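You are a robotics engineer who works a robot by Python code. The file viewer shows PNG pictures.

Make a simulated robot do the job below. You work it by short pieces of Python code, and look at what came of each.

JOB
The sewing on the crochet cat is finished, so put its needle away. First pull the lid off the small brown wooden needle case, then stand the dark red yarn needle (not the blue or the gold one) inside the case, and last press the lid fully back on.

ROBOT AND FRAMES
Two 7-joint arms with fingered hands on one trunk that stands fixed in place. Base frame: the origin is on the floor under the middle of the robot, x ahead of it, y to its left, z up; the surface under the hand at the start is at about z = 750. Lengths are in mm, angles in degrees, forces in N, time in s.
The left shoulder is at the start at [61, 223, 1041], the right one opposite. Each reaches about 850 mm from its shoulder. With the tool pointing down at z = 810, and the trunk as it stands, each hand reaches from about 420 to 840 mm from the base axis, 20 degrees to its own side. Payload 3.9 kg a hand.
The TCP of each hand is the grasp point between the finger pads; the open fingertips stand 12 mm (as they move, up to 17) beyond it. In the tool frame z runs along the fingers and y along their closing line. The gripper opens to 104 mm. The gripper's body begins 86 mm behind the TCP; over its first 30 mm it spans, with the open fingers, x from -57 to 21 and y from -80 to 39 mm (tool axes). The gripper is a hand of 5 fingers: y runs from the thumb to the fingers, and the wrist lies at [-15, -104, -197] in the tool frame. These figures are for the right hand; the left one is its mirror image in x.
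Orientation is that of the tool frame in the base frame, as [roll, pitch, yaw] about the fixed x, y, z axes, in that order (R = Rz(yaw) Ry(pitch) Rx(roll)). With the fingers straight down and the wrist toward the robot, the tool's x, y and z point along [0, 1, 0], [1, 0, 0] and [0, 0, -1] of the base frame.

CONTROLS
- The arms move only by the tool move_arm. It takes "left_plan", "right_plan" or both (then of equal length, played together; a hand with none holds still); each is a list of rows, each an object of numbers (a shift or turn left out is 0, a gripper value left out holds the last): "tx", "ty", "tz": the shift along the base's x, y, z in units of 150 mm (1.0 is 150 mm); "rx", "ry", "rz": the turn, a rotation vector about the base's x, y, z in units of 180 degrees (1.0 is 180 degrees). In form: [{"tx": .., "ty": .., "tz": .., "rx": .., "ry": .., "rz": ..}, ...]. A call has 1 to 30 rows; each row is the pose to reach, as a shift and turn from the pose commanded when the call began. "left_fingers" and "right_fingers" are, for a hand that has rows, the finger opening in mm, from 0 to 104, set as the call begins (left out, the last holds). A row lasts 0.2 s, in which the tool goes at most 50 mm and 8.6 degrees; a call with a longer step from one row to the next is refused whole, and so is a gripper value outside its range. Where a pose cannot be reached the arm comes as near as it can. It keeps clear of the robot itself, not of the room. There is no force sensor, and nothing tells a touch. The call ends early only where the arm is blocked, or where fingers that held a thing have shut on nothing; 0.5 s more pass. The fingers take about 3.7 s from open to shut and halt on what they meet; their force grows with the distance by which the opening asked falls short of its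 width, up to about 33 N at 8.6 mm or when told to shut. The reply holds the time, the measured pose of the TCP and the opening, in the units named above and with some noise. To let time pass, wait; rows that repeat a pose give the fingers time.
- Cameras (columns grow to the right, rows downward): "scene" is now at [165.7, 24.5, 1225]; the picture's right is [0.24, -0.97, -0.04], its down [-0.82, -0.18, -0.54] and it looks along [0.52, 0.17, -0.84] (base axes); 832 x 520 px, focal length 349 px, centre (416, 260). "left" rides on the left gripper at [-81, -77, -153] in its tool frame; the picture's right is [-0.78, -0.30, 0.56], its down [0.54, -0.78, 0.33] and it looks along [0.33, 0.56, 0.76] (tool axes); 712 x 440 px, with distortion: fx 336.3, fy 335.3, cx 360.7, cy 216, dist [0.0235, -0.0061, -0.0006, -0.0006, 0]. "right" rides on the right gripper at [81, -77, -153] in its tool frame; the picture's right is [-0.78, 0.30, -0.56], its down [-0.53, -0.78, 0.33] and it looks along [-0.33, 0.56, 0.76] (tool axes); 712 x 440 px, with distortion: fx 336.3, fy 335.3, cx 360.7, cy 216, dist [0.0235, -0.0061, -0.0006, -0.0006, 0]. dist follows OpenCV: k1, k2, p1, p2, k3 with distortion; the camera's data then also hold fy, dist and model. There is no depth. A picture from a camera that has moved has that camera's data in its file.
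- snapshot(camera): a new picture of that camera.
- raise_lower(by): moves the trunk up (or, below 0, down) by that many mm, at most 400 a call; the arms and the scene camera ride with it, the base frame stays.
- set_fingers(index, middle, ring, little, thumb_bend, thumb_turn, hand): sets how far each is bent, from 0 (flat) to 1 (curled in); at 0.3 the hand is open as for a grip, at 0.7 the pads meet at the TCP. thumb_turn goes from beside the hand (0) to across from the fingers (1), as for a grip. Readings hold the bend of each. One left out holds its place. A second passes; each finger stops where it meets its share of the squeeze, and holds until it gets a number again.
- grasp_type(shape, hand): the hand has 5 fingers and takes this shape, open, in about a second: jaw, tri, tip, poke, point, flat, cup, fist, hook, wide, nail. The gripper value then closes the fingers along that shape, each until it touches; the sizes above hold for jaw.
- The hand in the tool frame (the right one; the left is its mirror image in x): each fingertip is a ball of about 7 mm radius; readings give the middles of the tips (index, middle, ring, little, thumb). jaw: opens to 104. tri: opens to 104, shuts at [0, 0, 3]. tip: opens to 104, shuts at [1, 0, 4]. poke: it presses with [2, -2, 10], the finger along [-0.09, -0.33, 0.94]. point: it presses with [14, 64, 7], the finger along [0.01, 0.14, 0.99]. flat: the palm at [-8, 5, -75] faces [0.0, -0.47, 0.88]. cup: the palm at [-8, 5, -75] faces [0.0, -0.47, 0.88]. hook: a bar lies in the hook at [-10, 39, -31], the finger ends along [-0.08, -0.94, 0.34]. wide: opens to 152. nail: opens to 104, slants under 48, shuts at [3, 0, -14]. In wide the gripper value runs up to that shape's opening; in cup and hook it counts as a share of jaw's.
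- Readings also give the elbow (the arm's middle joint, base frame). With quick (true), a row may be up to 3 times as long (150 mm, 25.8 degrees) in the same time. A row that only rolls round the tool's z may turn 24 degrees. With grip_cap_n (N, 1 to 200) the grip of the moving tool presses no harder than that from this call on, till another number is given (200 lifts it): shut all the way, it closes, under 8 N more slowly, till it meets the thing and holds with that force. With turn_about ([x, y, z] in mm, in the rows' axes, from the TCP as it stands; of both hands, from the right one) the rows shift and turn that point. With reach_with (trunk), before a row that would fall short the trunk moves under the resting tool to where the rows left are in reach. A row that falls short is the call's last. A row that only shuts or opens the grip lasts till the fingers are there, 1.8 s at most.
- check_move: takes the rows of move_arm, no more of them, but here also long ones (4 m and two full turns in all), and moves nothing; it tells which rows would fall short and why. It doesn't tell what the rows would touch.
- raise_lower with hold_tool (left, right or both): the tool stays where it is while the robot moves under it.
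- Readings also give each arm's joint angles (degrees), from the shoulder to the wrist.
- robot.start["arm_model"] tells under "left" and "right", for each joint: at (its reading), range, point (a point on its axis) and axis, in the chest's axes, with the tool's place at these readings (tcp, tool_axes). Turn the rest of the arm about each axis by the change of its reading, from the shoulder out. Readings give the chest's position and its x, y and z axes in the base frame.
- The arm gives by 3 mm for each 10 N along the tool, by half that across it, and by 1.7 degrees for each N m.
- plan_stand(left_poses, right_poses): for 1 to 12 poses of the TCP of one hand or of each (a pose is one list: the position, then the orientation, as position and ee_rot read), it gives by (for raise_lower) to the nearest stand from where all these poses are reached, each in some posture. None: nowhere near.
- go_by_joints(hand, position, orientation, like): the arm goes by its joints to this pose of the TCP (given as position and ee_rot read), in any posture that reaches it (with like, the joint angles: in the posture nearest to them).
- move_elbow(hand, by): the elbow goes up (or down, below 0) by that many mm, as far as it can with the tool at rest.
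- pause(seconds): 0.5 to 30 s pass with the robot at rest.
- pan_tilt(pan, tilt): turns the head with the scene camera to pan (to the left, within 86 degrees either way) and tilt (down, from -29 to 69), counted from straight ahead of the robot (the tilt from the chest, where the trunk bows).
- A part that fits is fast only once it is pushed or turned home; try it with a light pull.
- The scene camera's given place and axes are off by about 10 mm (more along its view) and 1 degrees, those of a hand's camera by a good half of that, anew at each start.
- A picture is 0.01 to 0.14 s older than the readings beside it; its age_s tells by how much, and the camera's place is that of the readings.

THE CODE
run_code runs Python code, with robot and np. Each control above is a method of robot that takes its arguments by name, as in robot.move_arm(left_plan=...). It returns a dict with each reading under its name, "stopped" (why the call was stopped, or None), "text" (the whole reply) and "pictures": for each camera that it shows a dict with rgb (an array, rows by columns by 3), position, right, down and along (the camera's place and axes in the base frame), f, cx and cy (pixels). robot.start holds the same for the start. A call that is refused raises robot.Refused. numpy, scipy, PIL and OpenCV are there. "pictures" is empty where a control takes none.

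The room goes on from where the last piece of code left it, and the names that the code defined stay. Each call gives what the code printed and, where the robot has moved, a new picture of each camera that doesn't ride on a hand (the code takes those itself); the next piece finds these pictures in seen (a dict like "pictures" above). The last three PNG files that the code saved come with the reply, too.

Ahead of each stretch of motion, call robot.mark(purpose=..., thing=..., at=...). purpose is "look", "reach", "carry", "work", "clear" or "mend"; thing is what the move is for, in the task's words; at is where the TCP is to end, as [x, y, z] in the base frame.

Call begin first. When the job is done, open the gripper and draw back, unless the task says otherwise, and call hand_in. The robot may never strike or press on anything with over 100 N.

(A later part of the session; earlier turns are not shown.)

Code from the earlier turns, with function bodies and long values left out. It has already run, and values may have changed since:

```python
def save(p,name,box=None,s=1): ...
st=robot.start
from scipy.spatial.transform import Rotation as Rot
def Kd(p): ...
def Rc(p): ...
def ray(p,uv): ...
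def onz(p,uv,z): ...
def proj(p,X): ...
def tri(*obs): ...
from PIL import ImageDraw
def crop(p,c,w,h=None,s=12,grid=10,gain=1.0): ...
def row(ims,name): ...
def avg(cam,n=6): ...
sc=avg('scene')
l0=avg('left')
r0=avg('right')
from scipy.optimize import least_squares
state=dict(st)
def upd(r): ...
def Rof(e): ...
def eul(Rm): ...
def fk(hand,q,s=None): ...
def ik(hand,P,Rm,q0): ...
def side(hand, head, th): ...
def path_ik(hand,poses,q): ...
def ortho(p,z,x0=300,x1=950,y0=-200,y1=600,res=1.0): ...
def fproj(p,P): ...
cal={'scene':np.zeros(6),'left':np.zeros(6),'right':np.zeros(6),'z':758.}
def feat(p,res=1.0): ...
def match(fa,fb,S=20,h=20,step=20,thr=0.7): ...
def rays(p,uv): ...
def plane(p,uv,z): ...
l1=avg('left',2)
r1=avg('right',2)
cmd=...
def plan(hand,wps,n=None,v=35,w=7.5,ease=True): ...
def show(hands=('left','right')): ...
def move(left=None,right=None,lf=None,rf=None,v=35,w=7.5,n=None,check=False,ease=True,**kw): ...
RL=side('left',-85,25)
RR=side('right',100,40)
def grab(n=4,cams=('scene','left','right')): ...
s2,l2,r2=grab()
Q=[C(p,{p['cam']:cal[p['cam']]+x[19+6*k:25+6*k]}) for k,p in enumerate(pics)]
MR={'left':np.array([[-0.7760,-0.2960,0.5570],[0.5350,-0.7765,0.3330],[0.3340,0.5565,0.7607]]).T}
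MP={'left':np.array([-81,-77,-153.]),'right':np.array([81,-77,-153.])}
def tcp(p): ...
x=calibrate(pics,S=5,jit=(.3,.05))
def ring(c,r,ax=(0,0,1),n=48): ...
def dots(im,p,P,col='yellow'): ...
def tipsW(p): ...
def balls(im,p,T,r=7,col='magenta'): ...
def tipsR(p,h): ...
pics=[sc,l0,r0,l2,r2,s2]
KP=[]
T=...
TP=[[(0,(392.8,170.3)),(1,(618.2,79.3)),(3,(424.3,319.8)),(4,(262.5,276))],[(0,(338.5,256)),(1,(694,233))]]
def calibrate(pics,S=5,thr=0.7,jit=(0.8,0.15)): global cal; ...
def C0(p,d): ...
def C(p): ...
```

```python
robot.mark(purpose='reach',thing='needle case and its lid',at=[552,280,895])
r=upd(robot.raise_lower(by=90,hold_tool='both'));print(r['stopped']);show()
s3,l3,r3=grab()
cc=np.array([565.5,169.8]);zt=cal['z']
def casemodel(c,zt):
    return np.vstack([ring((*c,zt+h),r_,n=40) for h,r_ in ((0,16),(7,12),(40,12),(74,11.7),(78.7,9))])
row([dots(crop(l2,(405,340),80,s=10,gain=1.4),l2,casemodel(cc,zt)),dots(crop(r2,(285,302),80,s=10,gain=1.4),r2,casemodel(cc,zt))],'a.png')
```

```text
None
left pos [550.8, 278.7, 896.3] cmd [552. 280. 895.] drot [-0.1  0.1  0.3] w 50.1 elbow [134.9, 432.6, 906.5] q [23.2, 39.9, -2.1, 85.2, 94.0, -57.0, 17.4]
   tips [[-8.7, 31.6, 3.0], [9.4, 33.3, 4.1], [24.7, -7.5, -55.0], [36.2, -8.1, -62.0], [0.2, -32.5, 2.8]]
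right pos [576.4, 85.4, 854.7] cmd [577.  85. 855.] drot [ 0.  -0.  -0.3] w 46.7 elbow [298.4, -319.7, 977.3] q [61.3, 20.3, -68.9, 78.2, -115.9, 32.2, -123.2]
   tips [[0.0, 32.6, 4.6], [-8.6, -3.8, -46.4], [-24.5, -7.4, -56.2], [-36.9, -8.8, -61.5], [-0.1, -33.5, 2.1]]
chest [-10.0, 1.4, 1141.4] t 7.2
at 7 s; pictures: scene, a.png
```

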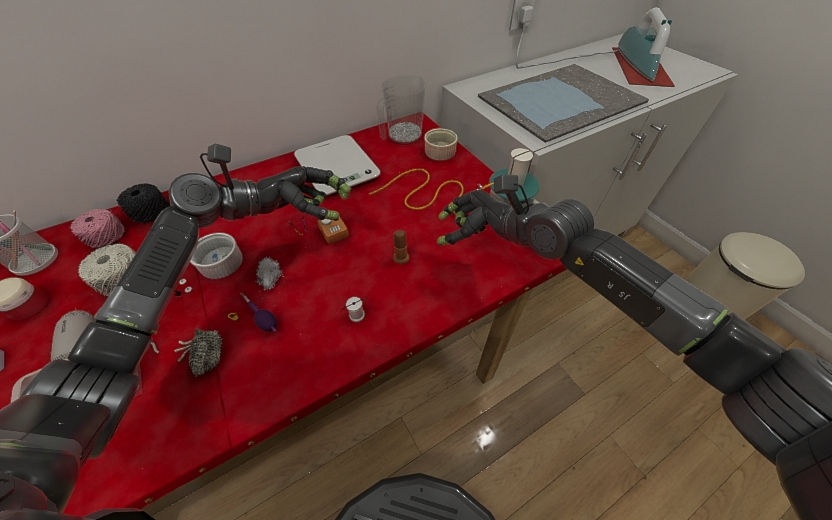

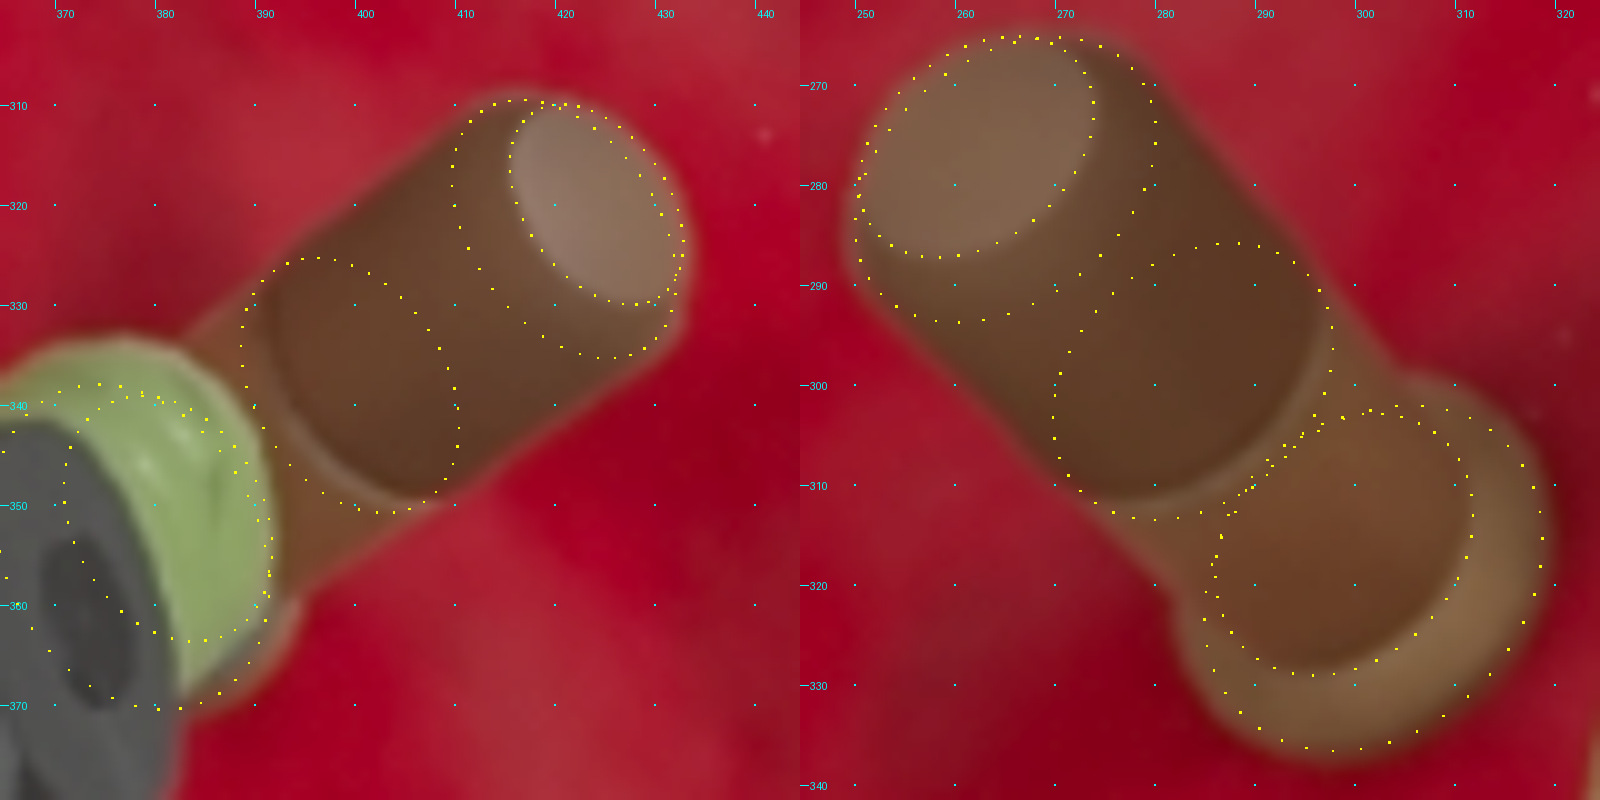

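```python
RL=side('left',-85,18)
PR=np.array([565.5,169.8,771.5])-3*RR[:,2];PL=np.array([565.5,169.8,808])-3.2*RL[:,2]
robot.mark(purpose='reach',thing='needle case and its lid',at=PR.round().tolist())
move(left=[(PL-45*RL[:,2]+[0,0,12],RL),(PL,RL)],right=[(PR-45*RR[:,2],RR),(PR,RR)],v=22)
s4,l4,r4=grab()
save(l4,'l.png',s=2);save(r4,'r.png',s=2)
```

```text
left pos [563.9, 172.0, 811.1] cmd [565.2 172.8 809. ] drot [0.1 0.1 0.1] w 50.1 elbow [137.7, 353.7, 859.1] q [21.1, 24.0, -7.3, 78.4, 91.9, -47.8, 7.6]
   tips [[-8.7, 31.6, 3.0], [9.4, 33.3, 4.1], [24.7, -7.5, -55.0], [36.2, -8.1, -62.0], [0.2, -32.5, 2.8]]
right pos [565.3, 167.9, 774.4] cmd [565.9 167.5 773.4] drot [ 0.  -0.  -0.1] w 46.7 elbow [296.9, -233.9, 943.6] q [56.5, 5.6, -72.8, 60.9, -121.8, 23.1, -124.4]
   tips [[0.0, 32.6, 4.6], [-8.6, -3.8, -46.4], [-24.5, -7.4, -56.2], [-36.9, -8.8, -61.5], [-0.1, -33.5, 2.1]]
chest [-10.0, 1.5, 1141.4] t 9.2
at 9 s; pictures: scene, l.png, r.png
```

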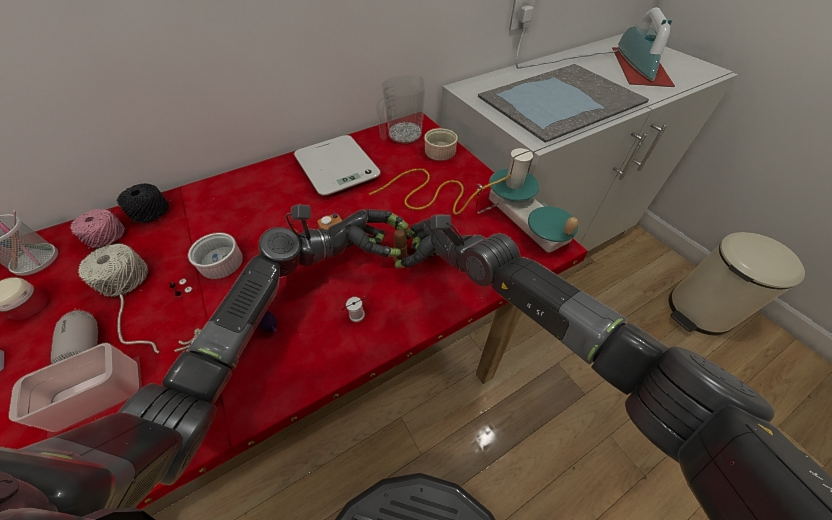

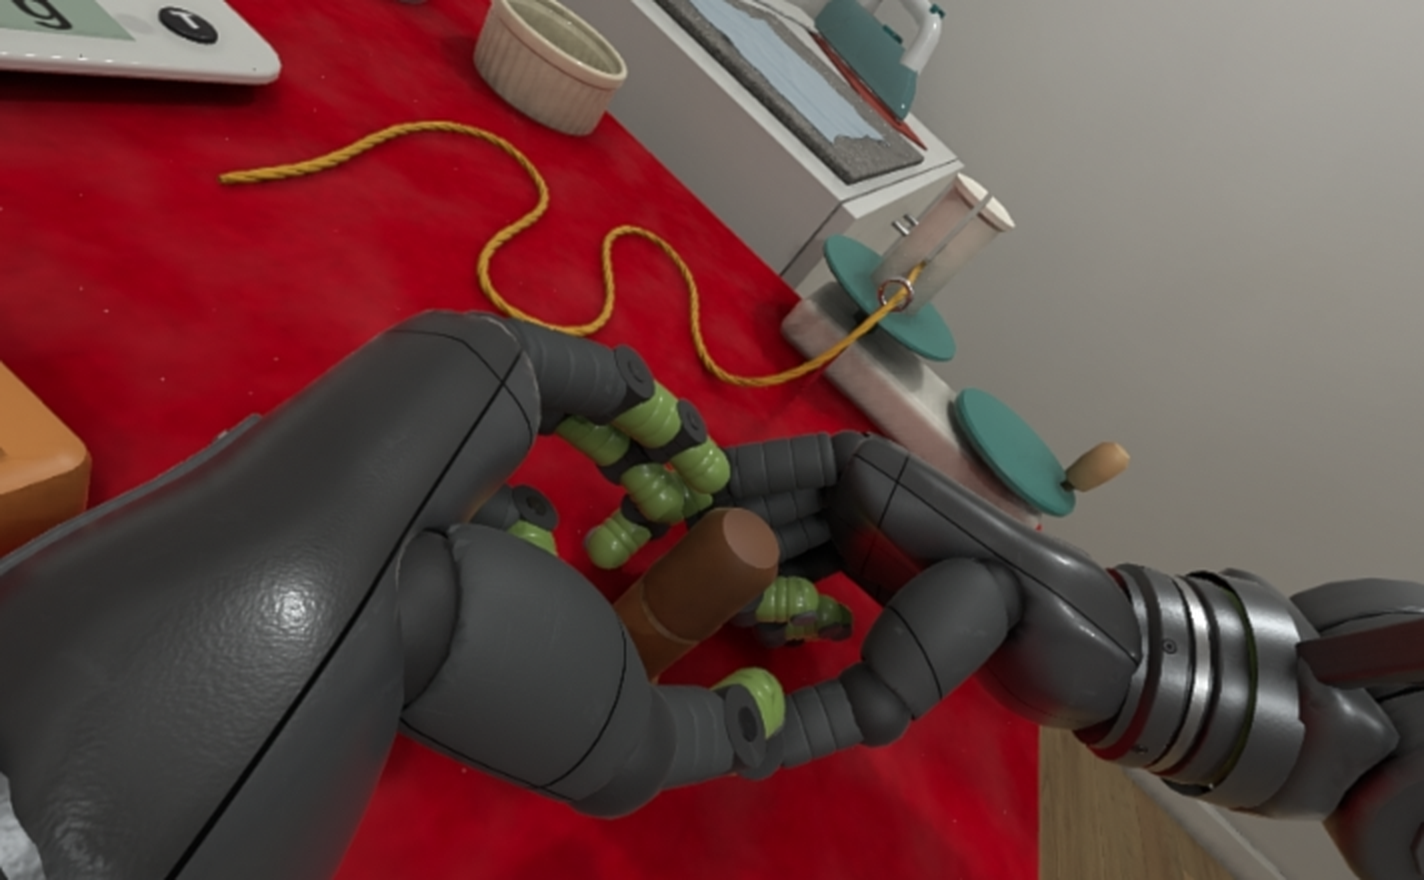

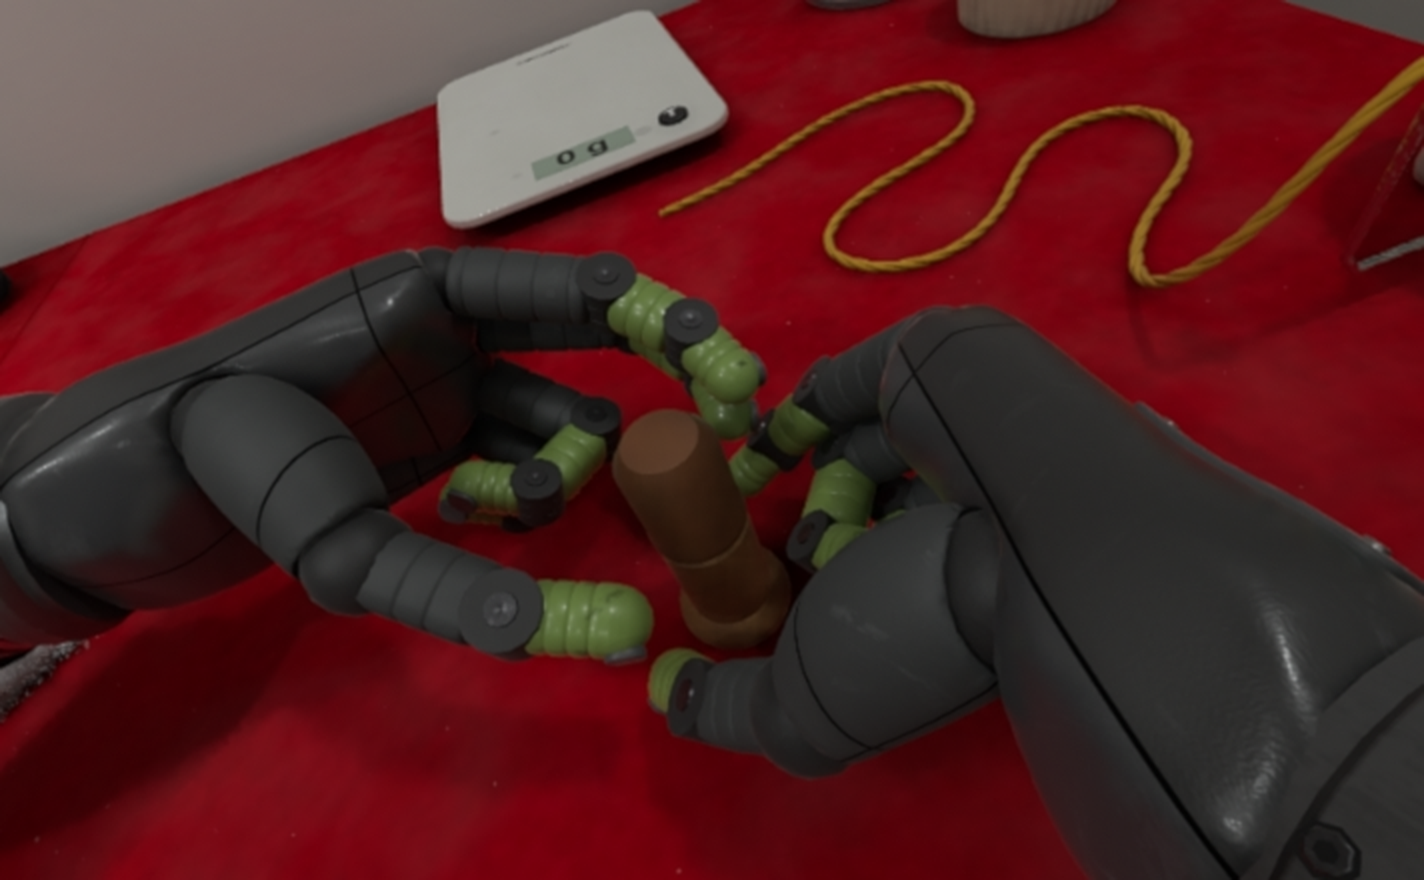

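```python
T=np.vstack([tipsR(l4,'left')[[0,1,4]],tipsR(l4,'right')[[0,4]]]);print(T)
def casemodel(c,zt):
    return np.vstack([ring((*c,zt+h),r_,n=40) for h,r_ in ((2,17),(8,12),(43,12),(78.7,9))])
balls(dots(crop(l4,(345,295),130,160,s=7,gain=1.3),l4,casemodel(cc,zt)),l4,T).save('a.png')
balls(dots(crop(r4,(340,265),130,200,s=7,gain=1.3),r4,casemodel(cc,zt)),r4,T).save('b.png')
```

```text
[[596.53 169.65 817.39]
 [597.83 174.33 799.84]
 [532.42 166.99 808.99]
 [597.09 176.85 770.96]
 [532.34 163.42 772.49]]
at 9 s; pictures: a.png, b.png
```

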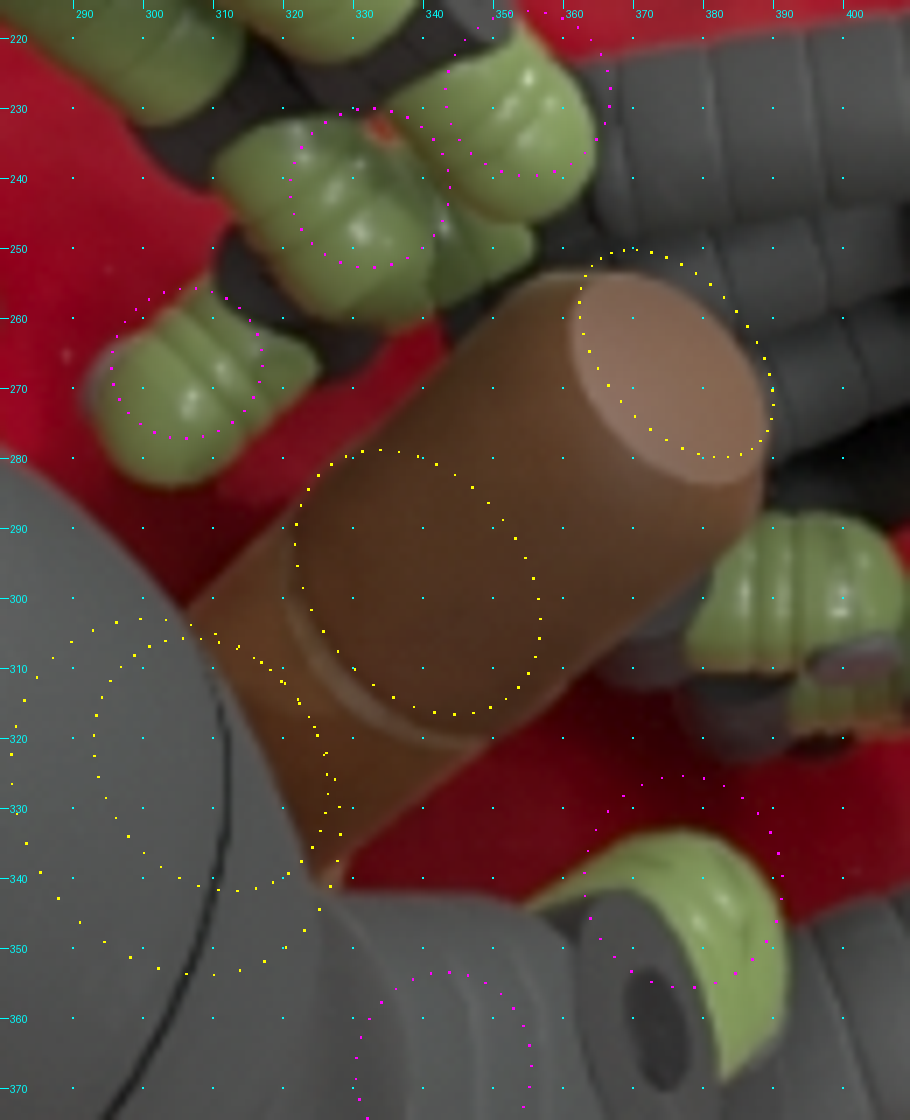

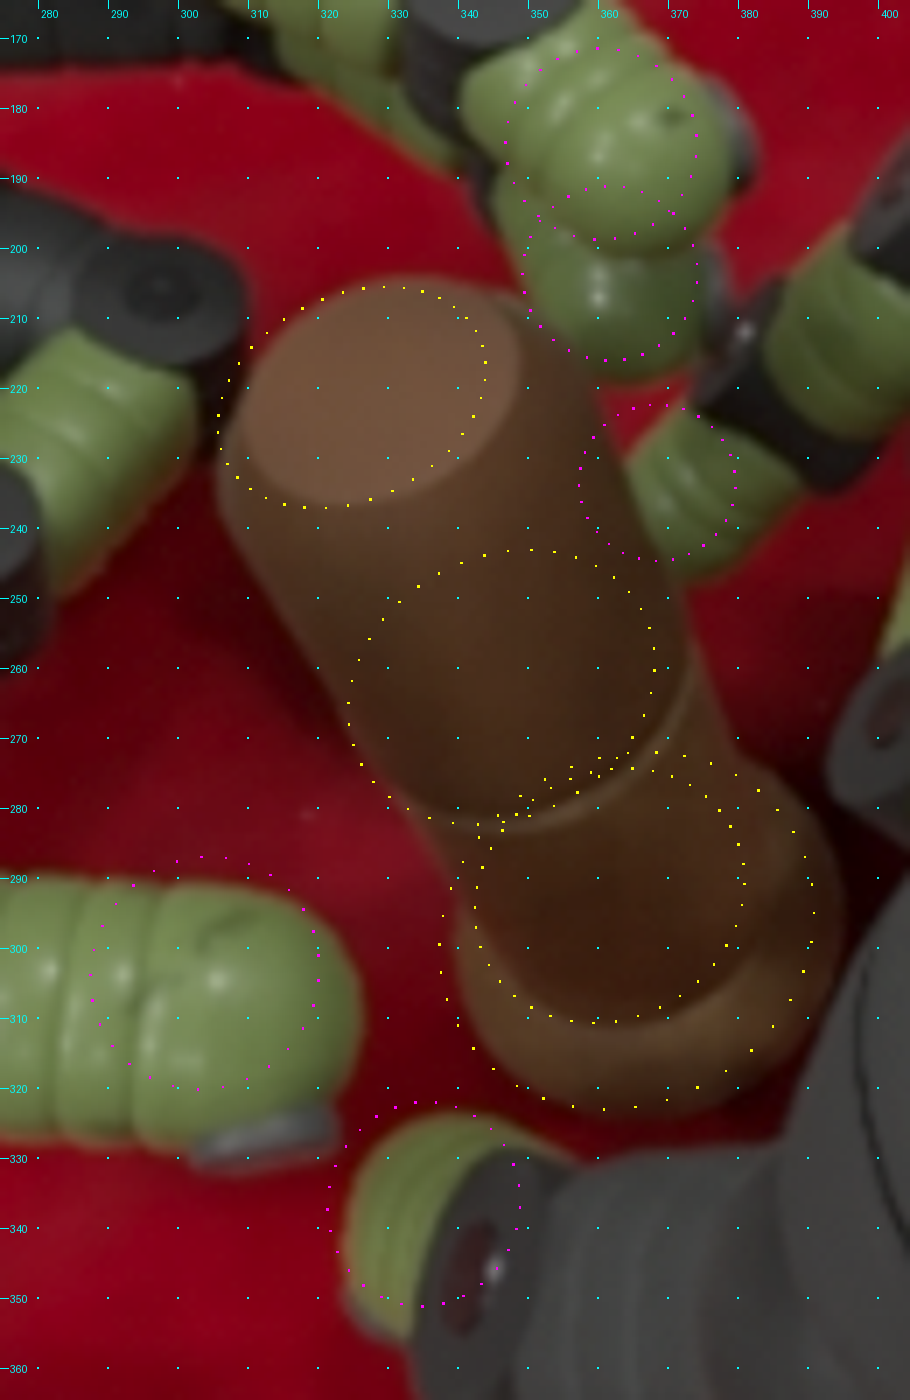

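```python
def prep(p):
    h=p['cam']
    if h!='scene' and 'P' not in p:
        s=p['state'];Pc,Rc_=tcp(p)
        p['P']=0.4*np.array(s[h+'_position'])+0.35*p['cmd'][h][0]+0.25*Pc
        p['R']=Rot.from_matrix([Rof(s[h+'_ee_rot']),p['cmd'][h][1],Rc_]).mean([.5,.1,.4]).as_matrix()
        p['d']=np.zeros(6)
    p.setdefault('d',np.zeros(6));return p
for p in (l0,r0):
    p['state']=st;p['cmd']={'left':(np.array([411.2,417.8,1042.7]),Rof([-179.9,0.1,89.95])),'right':(np.array([611.8,-54.9,1052.1]),Rof([-179.85,0.1,90.15]))}
for p in (l0,r0,l2,r2,l3,r3,l4,r4,s3,s4): prep(p)
def E(v): return Rot.from_rotvec(np.radians(v)).as_matrix()
def pose(p,d=None):
    d=p['d'] if d is None else d
    return p['P']+d[:3],E(d[3:])@p['R']
def C1(p,c,d):
    if p['cam']=='scene': return C0(p,c+d)
    P,Rm=pose(p,d);h=p['cam'];q=dict(p);q['TP']=P;q['TR']=Rm
    q['position']=P+Rm@(MP[h]+MR[h]@c[:3]);q['right'],q['down'],q['along']=(Rm@MR[h]@E(c[3:])).T
    return q
def C(p): return C1(prep(p),cal[p['cam']],p['d'])
pics=[sc,l0,r0,l2,r2,s2,l4,r4]
TT=np.vstack([np.array(l4['state']['left_fingertips'])[[0,1,4]],np.array(l4['state']['right_fingertips'])[[0,4]]])
KP=[]
for k,own,uvs in ((3,(3,4),[(353,235),(330.7,249.7),(377,348.5),(485.8,269.7),(526,330.5)]),(4,(3,4),[(118.5,158.5),(130,173.3),(49,234.5),(372.7,237.5),(338.3,337.8)]),(5,(3,4),[(323.7,113.2),(322.5,123),(309.3,145),(445,147.3),(443.5,176)]),
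   (6,(6,7),[None,None,None,(304,273.3),None]),(7,(6,7),[(365,187),(363.5,206.3),(308.5,308.7),None,None])):
    for j,uv in enumerate(uvs):
        if uv: KP.append((k,own[j>=3],j,uv))
TP[0]+=[(6,(375,268.5)),(7,(329,220.2))]
def calibrate(pics,S=6,thr=0.7,jit=(0.7,0.12)):
    global cal,TTf
    F=[feat(p) for p in pics];M=[]
    for i in range(len(pics)):
        for j in range(i):
            m=match(F[i],F[j],S=S,thr=thr)
            if len(m)>=4:M.append((i,j,m))
    n=len(pics)
    def unpack(x): return {'scene':x[:6],'left':x[6:12],'right':x[12:18],'z':x[18]}
    def cams(x):
        c=unpack(x);return [C1(p,c[p['cam']],x[19+6*k:25+6*k]) for k,p in enumerate(pics)]
    def res(x,Q=None):
        Q=Q or cams(x)
        return np.vstack([(plane(Q[i],m[:,:2],x[18])-plane(Q[j],m[:,2:],x[18]))[:,:2] for i,j,m in M])
    def kres(x,Q):
        g=TT+x[19+6*n:].reshape(-1,3);o=[]
        for k,ko,j,uv in KP:
            t=Q[ko]['TP']+Q[ko]['TR']@g[j];o.append((fproj(Q[k],t)[0]-uv)*np.linalg.norm(t-Q[k]['position'])/340)
        for ob in TP:
            X=tri(*[(Q[k],uv) for k,uv in ob])[0];o+=[(fproj(Q[k],X)[0]-uv)*2 for k,uv in ob]
        return np.ravel(o)
    sig=np.r_[6,6,10,.7,.7,.7,[3.5,3.5,5,.4,.4,.4]*2,15,np.tile([jit[0]]*3+[jit[1]]*3,n),[.7]*TT.size]
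    mu=np.zeros(len(sig));mu[18]=750
    x=np.r_[cal['scene'],cal['left'],cal['right'],cal['z'],np.ravel([p['d'] for p in pics]),np.zeros(TT.size)]
    def f(x):
        Q=cams(x);return np.r_[(res(x,Q)*w[:,None]).ravel()/0.7,kres(x,Q)/0.6,(x-mu)/sig]
    for it in range(3):
        e=np.linalg.norm(res(x),axis=1);s=max(np.median(e),.2 if it else 3.);w=1/np.sqrt(1+(e/(1.5*s))**4)
        r=least_squares(f,x);x=r.x
    cal=unpack(x);sd=np.sqrt(np.diag(np.linalg.inv(r.jac.T@r.jac)))
    for k,p in enumerate(pics): p['d']=x[19+6*k:25+6*k]
    TTf=TT+x[19+6*n:].reshape(-1,3)
    print('median err',np.median(np.linalg.norm(res(x),axis=1)));print(cal);print(x[19:19+6*n].reshape(-1,6),TTf);print('k',kres(x,cams(x)))
calibrate(pics)
for ob in TP: print(tri(*[(C(pics[k]),uv) for k,uv in ob]))
top=tri((C(l4),(375,268.5)),(C(r4),(329,220.2)));print(top)
for p in (l4,r4):
    P,Rm=pose(p);print(p['cam'],P,cmd[p['cam']][0],'pinch centre',P+Rm@[0,0,3])
```

```text
median err 0.21369449176268424
{'scene': array([ 9.86,  2.83,  2.77, -0.25,  0.26, -0.35]), 'left': array([ 2.37, -3.86,  5.06,  0.21,  0.19, -0.37]), 'right': array([ 0.44, -1.78, -1.  , -0.06,  0.05,  0.02]), 'z': np.float64(748.8080270545213)}
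[[ 0.12  0.03 -0.07 -0.   -0.   -0.01]
 [-0.03  0.39 -0.57 -0.03  0.02  0.  ]
 [ 0.38  0.48 -0.11  0.04  0.04 -0.02]
 [ 0.7  -0.17  0.74 -0.    0.03  0.08]
 [-0.18 -0.72  0.56 -0.01 -0.04 -0.03]
 [ 0.01  0.    0.08 -0.    0.01 -0.  ]
 [-0.74 -0.27  0.36  0.   -0.02 -0.03]
 [-0.14  0.43 -0.94 -0.03 -0.   -0.01]] [[ -8.79  31.8    3.22]
 [  9.35  32.41   3.92]
 [ -0.32 -32.06   3.23]
 [ -0.3   31.62   4.05]
 [  0.2  -32.56   2.87]]
k [ 0.25 -0.48  0.06 -0.46 -0.23 -0.43 -0.62 -0.33  0.25  0.4  -0.02 -0.35
  0.53  0.08 -0.38  0.03 -0.31 -0.31 -0.2   0.16 -0.25  0.69 -0.63 -0.48
 -0.04  0.99  0.1   0.16  0.63 -0.18  0.14 -0.04 -0.1   0.19  0.39  0.54
  0.01 -0.38  0.51  0.02 -0.41  0.33  0.02  0.08 -0.5   0.09 -0.06  0.1
 -0.38 -0.48 -0.19  0.22 -0.09 -0.47]
(array([566.1 , 169.66, 827.06]), [np.float64(0.4), np.float64(0.2), np.float64(0.0), np.float64(0.2), np.float64(0.0), np.float64(0.1)])
(array([410.25, 211.89, 792.23]), [np.float64(0.2), np.float64(0.2)])
(array([566.12, 169.58, 826.99]), [np.float64(0.1), np.float64(0.1)])
left [563.63 172.07 810.12] [565.23 172.83 808.99] pinch centre [563.88 169.23 809.19]
right [565.52 168.03 773.14] [565.9  167.54 773.43] pinch centre [565.12 170.3  771.21]
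at 9 s; pictures: none, as the robot has not moved
```

```python
cc=np.array([566.1,169.6]);zt=cal['z']
PR=cmd['right'][0]+[1.3,-0.8,1.5];PL=cmd['left'][0]+[2.1,0.6,0]
robot.mark(purpose='reach',thing='needle case and its lid',at=PR.round().tolist())
move(left=[(PL,RL)],right=[(PR,RR)],lf=34,rf=30,n=2)
move(right=[(PR,RR)],rf=0,n=1,grip_cap_n=22)
s5,l5,r5=grab(2)
row([dots(crop(l5,(345,295),130,160,s=6,gain=1.3),l5,casemodel(cc,zt-.5)),dots(crop(r5,(340,265),130,160,s=6,gain=1.3),r5,casemodel(cc,zt-.5))],'a.png')
```

```text
left pos [565.6, 174.3, 811.0] cmd [567.3 173.4 809. ] drot [0.1 0.1 0.1] w 34.0 elbow [139.9, 355.4, 857.8] q [21.7, 24.0, -7.2, 77.5, 92.1, -48.2, 7.2]
   tips [[-8.7, 22.0, 3.7], [8.2, 23.6, 2.8], [24.7, -7.5, -55.0], [37.3, -8.7, -62.0], [-1.3, -22.2, 3.7]]
right pos [565.8, 167.1, 774.5] cmd [567.2 166.7 774.9] drot [ 0.  -0.  -0.1] w 32.9 elbow [292.1, -237.4, 944.0] q [56.5, 5.7, -72.6, 61.3, -122.1, 23.4, -124.0]
   tips [[-0.3, 22.7, 4.2], [-8.6, -3.8, -46.4], [-24.5, -7.4, -56.2], [-36.9, -8.8, -61.5], [0.1, -22.4, 3.0]]
chest [-10.0, 1.3, 1141.4] t 10.0
right pos [565.8, 167.1, 774.6] cmd [567.2 166.7 774.9] drot [ 0.  -0.  -0.1] w 21.0 elbow [292.1, -237.4, 944.0] q [56.5, 5.7, -72.6, 61.3, -122.1, 23.4, -124.1]
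   tips [[0.1, 16.0, 3.0], [-8.9, -3.0, -53.2], [-25.4, -7.1, -62.5], [-35.4, -5.9, -69.0], [-0.2, -16.2, 2.1]]
chest [-10.0, 1.3, 1141.4] t 11.1
at 11 s; pictures: scene, a.png
```

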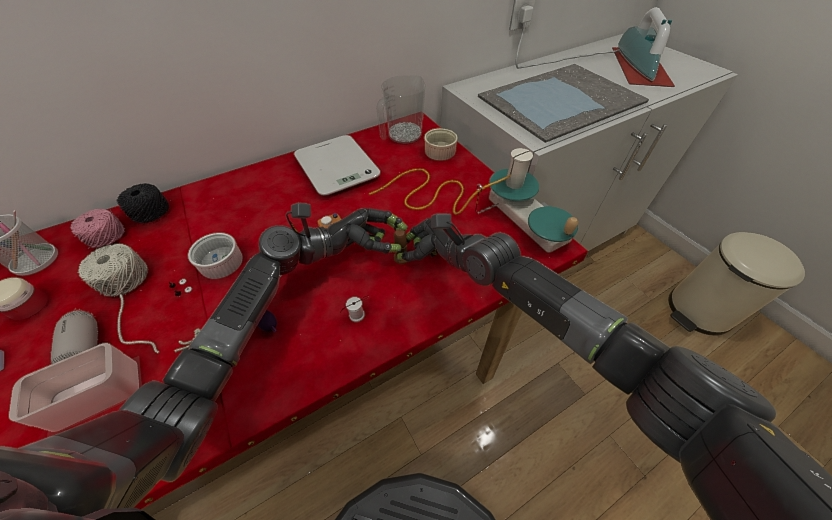

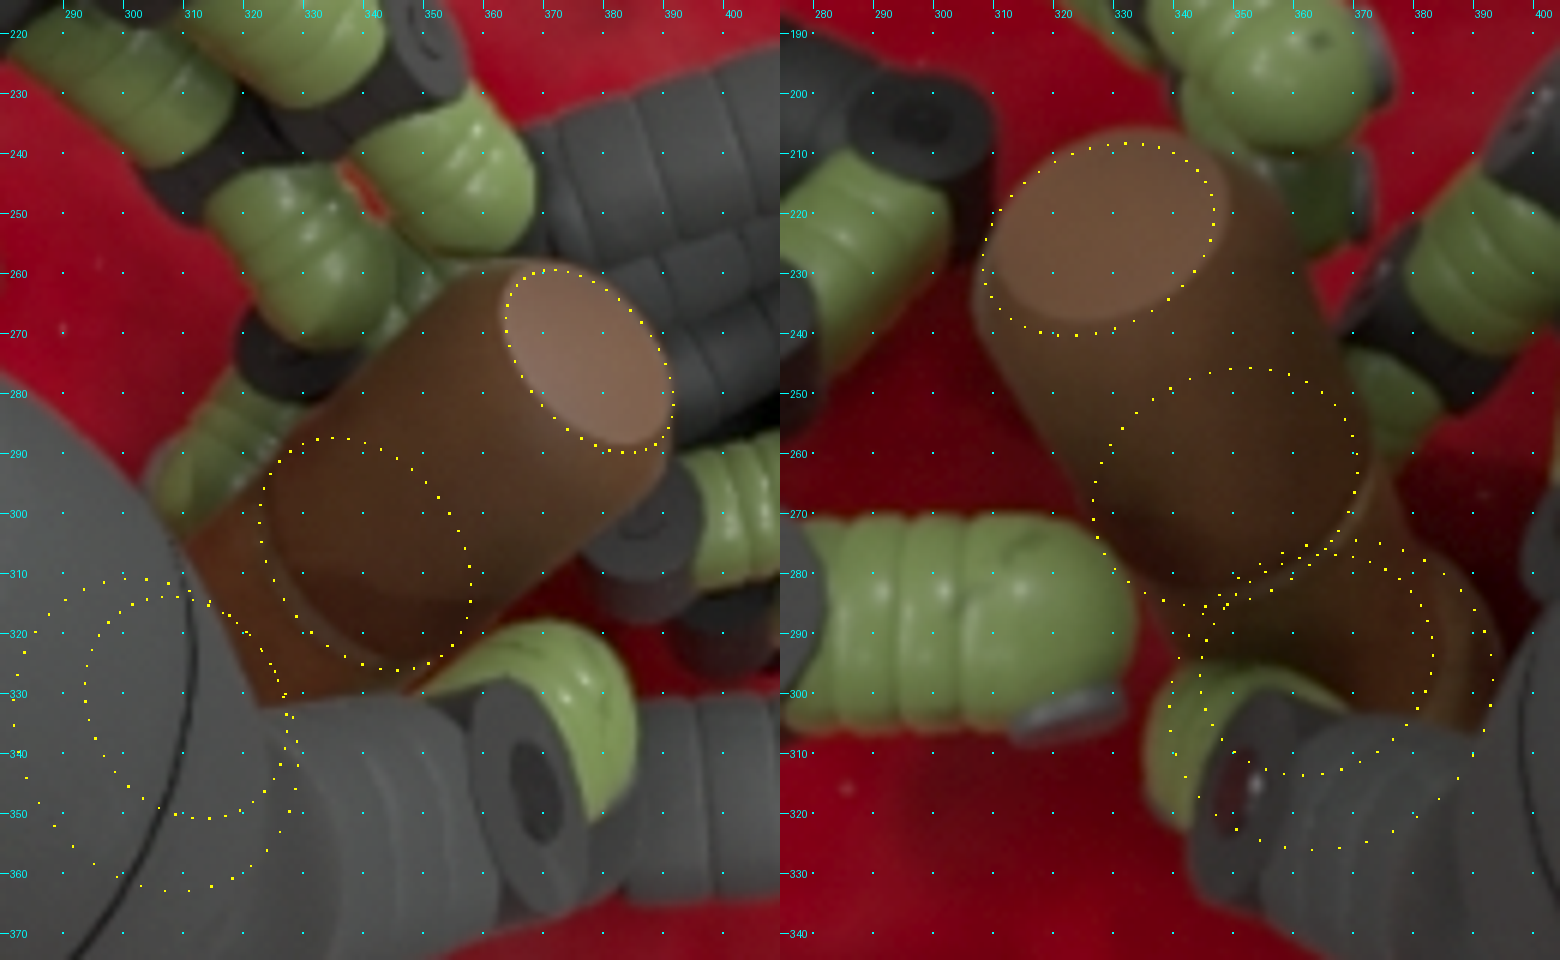

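```python
robot.mark(purpose='reach',thing='lid of the needle case',at=PL.round().tolist())
move(left=[(PL,RL)],lf=0,n=1,grip_cap_n=22)
s6,l6,r6=grab(3)
def view(l,r,name='a.png',model=None,cl=(345,295),cr=(340,265)):
    a,b=crop(l,cl,130,160,s=6,gain=1.3),crop(r,cr,130,160,s=6,gain=1.3)
    if model is not None: dots(a,l,model);dots(b,r,model)
    row([a,b],name)
view(l6,r6,model=casemodel(cc,zt-.5))
```

```text
left pos [565.8, 174.0, 811.4] cmd [567.3 173.4 809. ] drot [0.1 0.1 0.1] w 19.5 elbow [143.1, 354.0, 857.8] q [21.7, 24.0, -7.3, 77.6, 92.0, -48.0, 7.4]
   tips [[-8.9, 17.3, 3.4], [9.2, 15.7, 3.6], [24.2, -7.2, -60.1], [35.5, -8.7, -66.3], [-0.2, -17.3, 1.6]]
chest [-10.0, 1.3, 1141.4] t 12.6
at 13 s; pictures: scene, a.png
```

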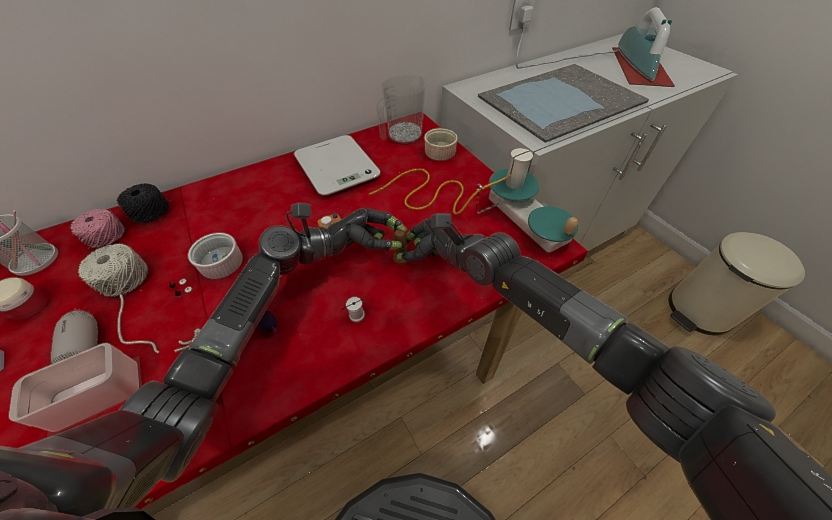

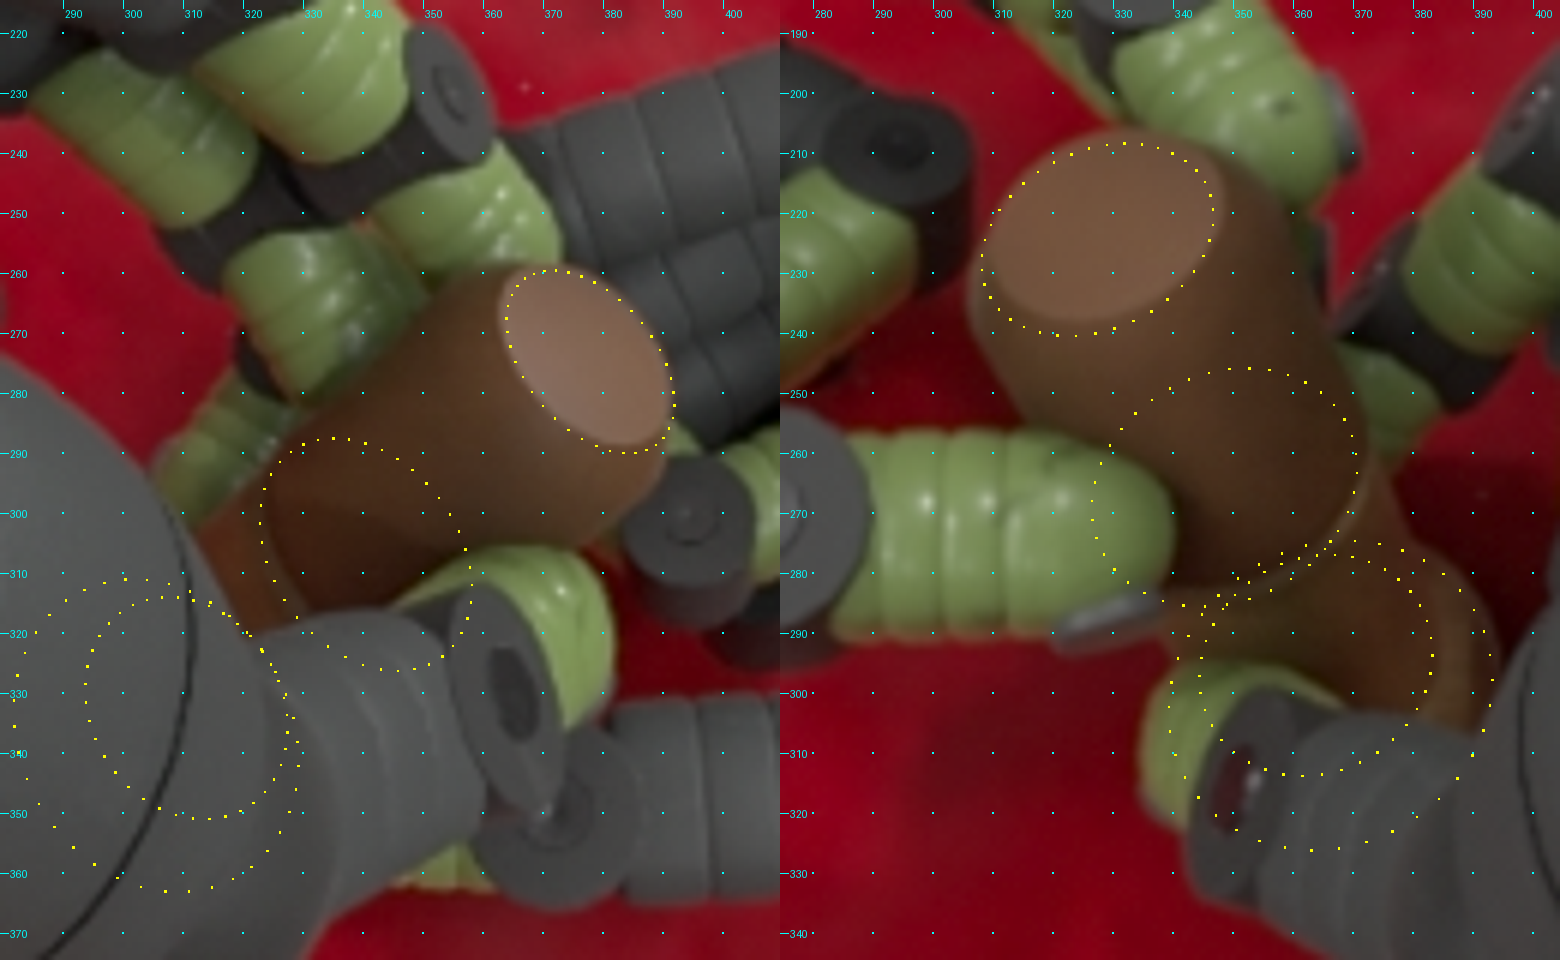

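```python
PL0=PL.copy()
robot.mark(purpose='work',thing='lid of the needle case',at=(PL+[0,0,30]).round().tolist())
move(left=[(PL+[0,0,30],RL)],n=8)
s7,l7,r7=grab(3)
view(l7,r7,cr=(335,245))
```

```text
left pos [566.1, 172.5, 839.1] cmd [567.3 173.4 839. ] drot [0.1 0.1 0.1] w 18.6 elbow [141.1, 364.1, 863.8] q [22.2, 26.0, -7.9, 82.6, 89.5, -48.0, 14.2]
   tips [[-9.3, 16.1, 4.7], [10.5, 16.1, 3.7], [24.7, -5.0, -65.3], [37.3, -6.6, -70.2], [-0.2, -17.3, 1.6]]
chest [-10.1, 1.4, 1141.4] t 14.5
at 14 s; pictures: scene, a.png
```

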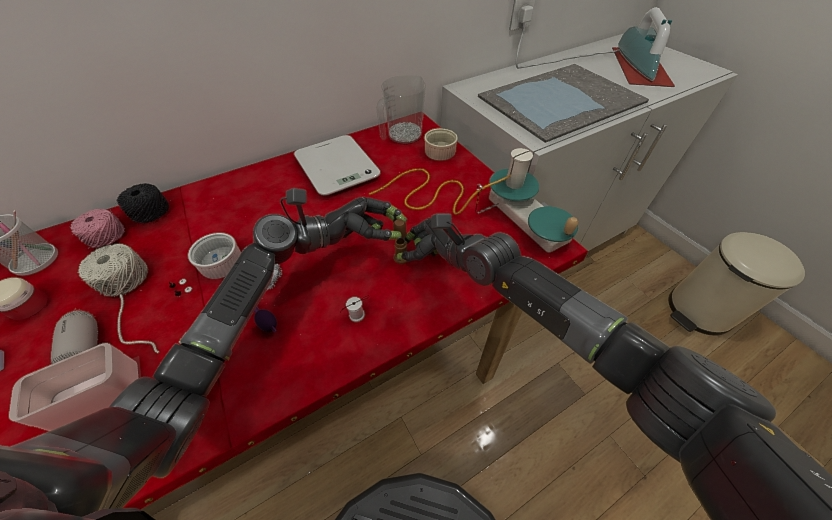

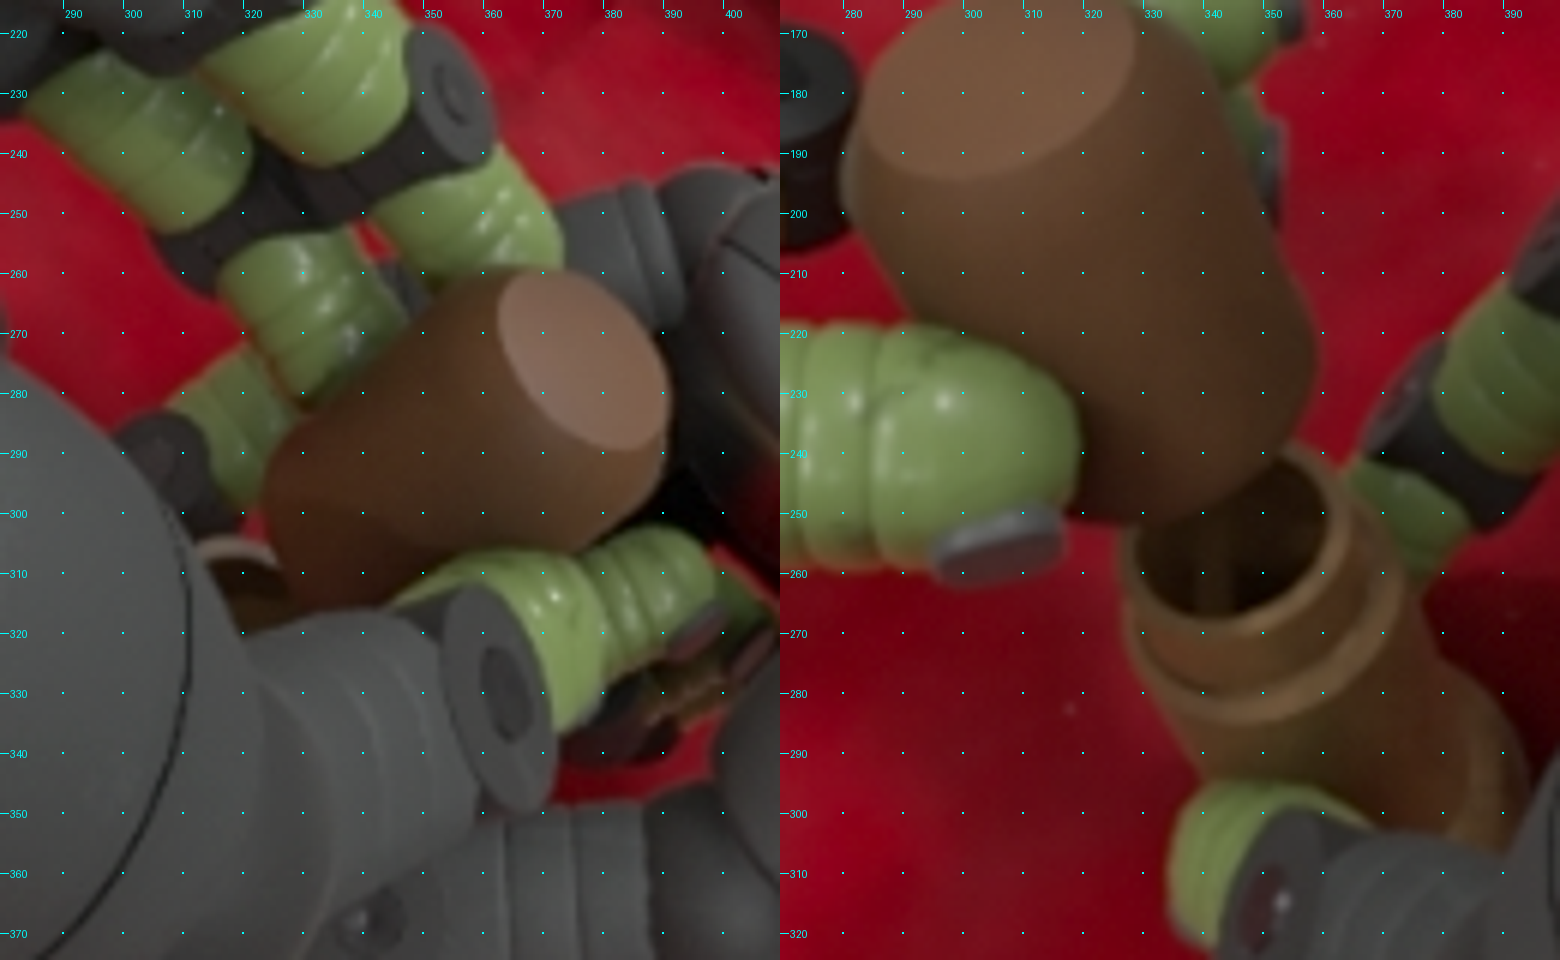

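```python
eye=tri((C(sc),(357,246.7)),(C(l0),(701.5,201)));tipn=tri((C(sc),(322,268)),(C(l0),(696,266)));print(eye,tipn)
N=plane(C(l0),[(701.5,201),(700,209),(698.2,217),(694.8,233),(691.8,249),(691.5,255),(696,266)],793.2);print(N)
d=N[4]-N[2];hd=np.degrees(np.arctan2(d[1],d[0]));print('heading',hd)
def neckmodel(c,zt,hn=54): return np.vstack([ring((*c,zt+h),r_,n=40) for h,r_ in ((2,17),(43,12),(43,9.5),(hn,9.5),(hn,8))])
dots(crop(r7,(350,275),100,s=10,gain=1.4),r7,neckmodel(cc+[1.2,0],zt-.5)).save('a.png')
for th in (35,45):
    path_ik('right',[((555,115,825),RR),((428,194,795),side('right',hd,th)),((480,180,880),side('right',hd,th+45)),((566,170,815),side('right',hd,th+90))],state['right_joint angles'])
for W in ((575,265,850),(590,265,850),(590,260,860)):
    q=dict(l7);q['P']=np.array(W,float);print(W,fproj(C(q),[(566,170,802),(566,170,870),(428,194,795)]))
save(l7,'l.png',s=2)
```

```text
(array([431.52, 190.  , 793.59]), [np.float64(0.2), np.float64(0.2)]) (array([385.87, 228.64, 790.76]), [np.float64(0.2), np.float64(0.2)])
[[431.42 189.97 793.2 ]
 [425.84 195.42 793.2 ]
 [420.41 200.98 793.2 ]
 [409.61 211.88 793.2 ]
 [398.86 222.41 793.2 ]
 [394.61 225.86 793.2 ]
 [385.4  229.4  793.2 ]]
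heading 135.17878193771384
right [555 115 825] [  58.   16.  -70.   76. -123.   30. -119.] err 0.0 elbow [ 290. -297.  956.] wrist [480. -61. 940.]
right [428 194 795] [  50.    4.  -63.   68.  -90.   47. -171.] err 13.4 elbow [ 271. -231.  918.] wrist [464.   2. 906.]
right [480 180 880] [  74.    1.  -76.   79. -123.   62. -147.] err 0.0 elbow [ 338. -211. 1032.] wrist [ 441.   71. 1072.]
right [566 170 815] [  77.  -16.  -98.   56. -152.   65. -146.] err 0.0 elbow [ 323. -113. 1048.] wrist [421. 167. 985.]
right [555 115 825] [  58.   16.  -70.   76. -123.   30. -119.] err 0.0 elbow [ 290. -297.  956.] wrist [480. -61. 940.]
right [428 194 795] [  58.    6.  -74.   70.  -91.   41. -167.] err 0.0 elbow [ 296. -239.  950.] wrist [461.  14. 924.]
right [480 180 880] [  82.   -1.  -86.   81. -126.   62. -139.] err 0.0 elbow [ 348. -200. 1072.] wrist [ 417.   95. 1077.]
right [566 170 815] [  81.  -21. -110.   53. -151.   67. -141.] err 0.0 elbow [ 317.  -87. 1064.] wrist [401. 187. 965.]
Traceback (most recent call last):
  File "code19", line 10, in <module>
    q=dict(l7);q['P']=np.array(W,float);print(W,fproj(C(q),[(566,170,802),(566,170,870),(428,194,795)]))
                                                      ~^^^
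  File "code15", line 22, in C
    def C(p): return C1(prep(p),cal[p['cam']],p['d'])
                     ~~^^^^^^^^^^^^^^^^^^^^^^^^^^^^^^
  File "code15", line 19, in C1
    P,Rm=pose(p,d);h=p['cam'];q=dict(p);q['TP']=P;q['TR']=Rm
         ~~~~^^^^^
  File "code15", line 16, in pose
    return p['P']+d[:3],E(d[3:])@p['R']
                                 ~^^^^^
KeyError: 'R'
at 14 s; pictures: a.png
```

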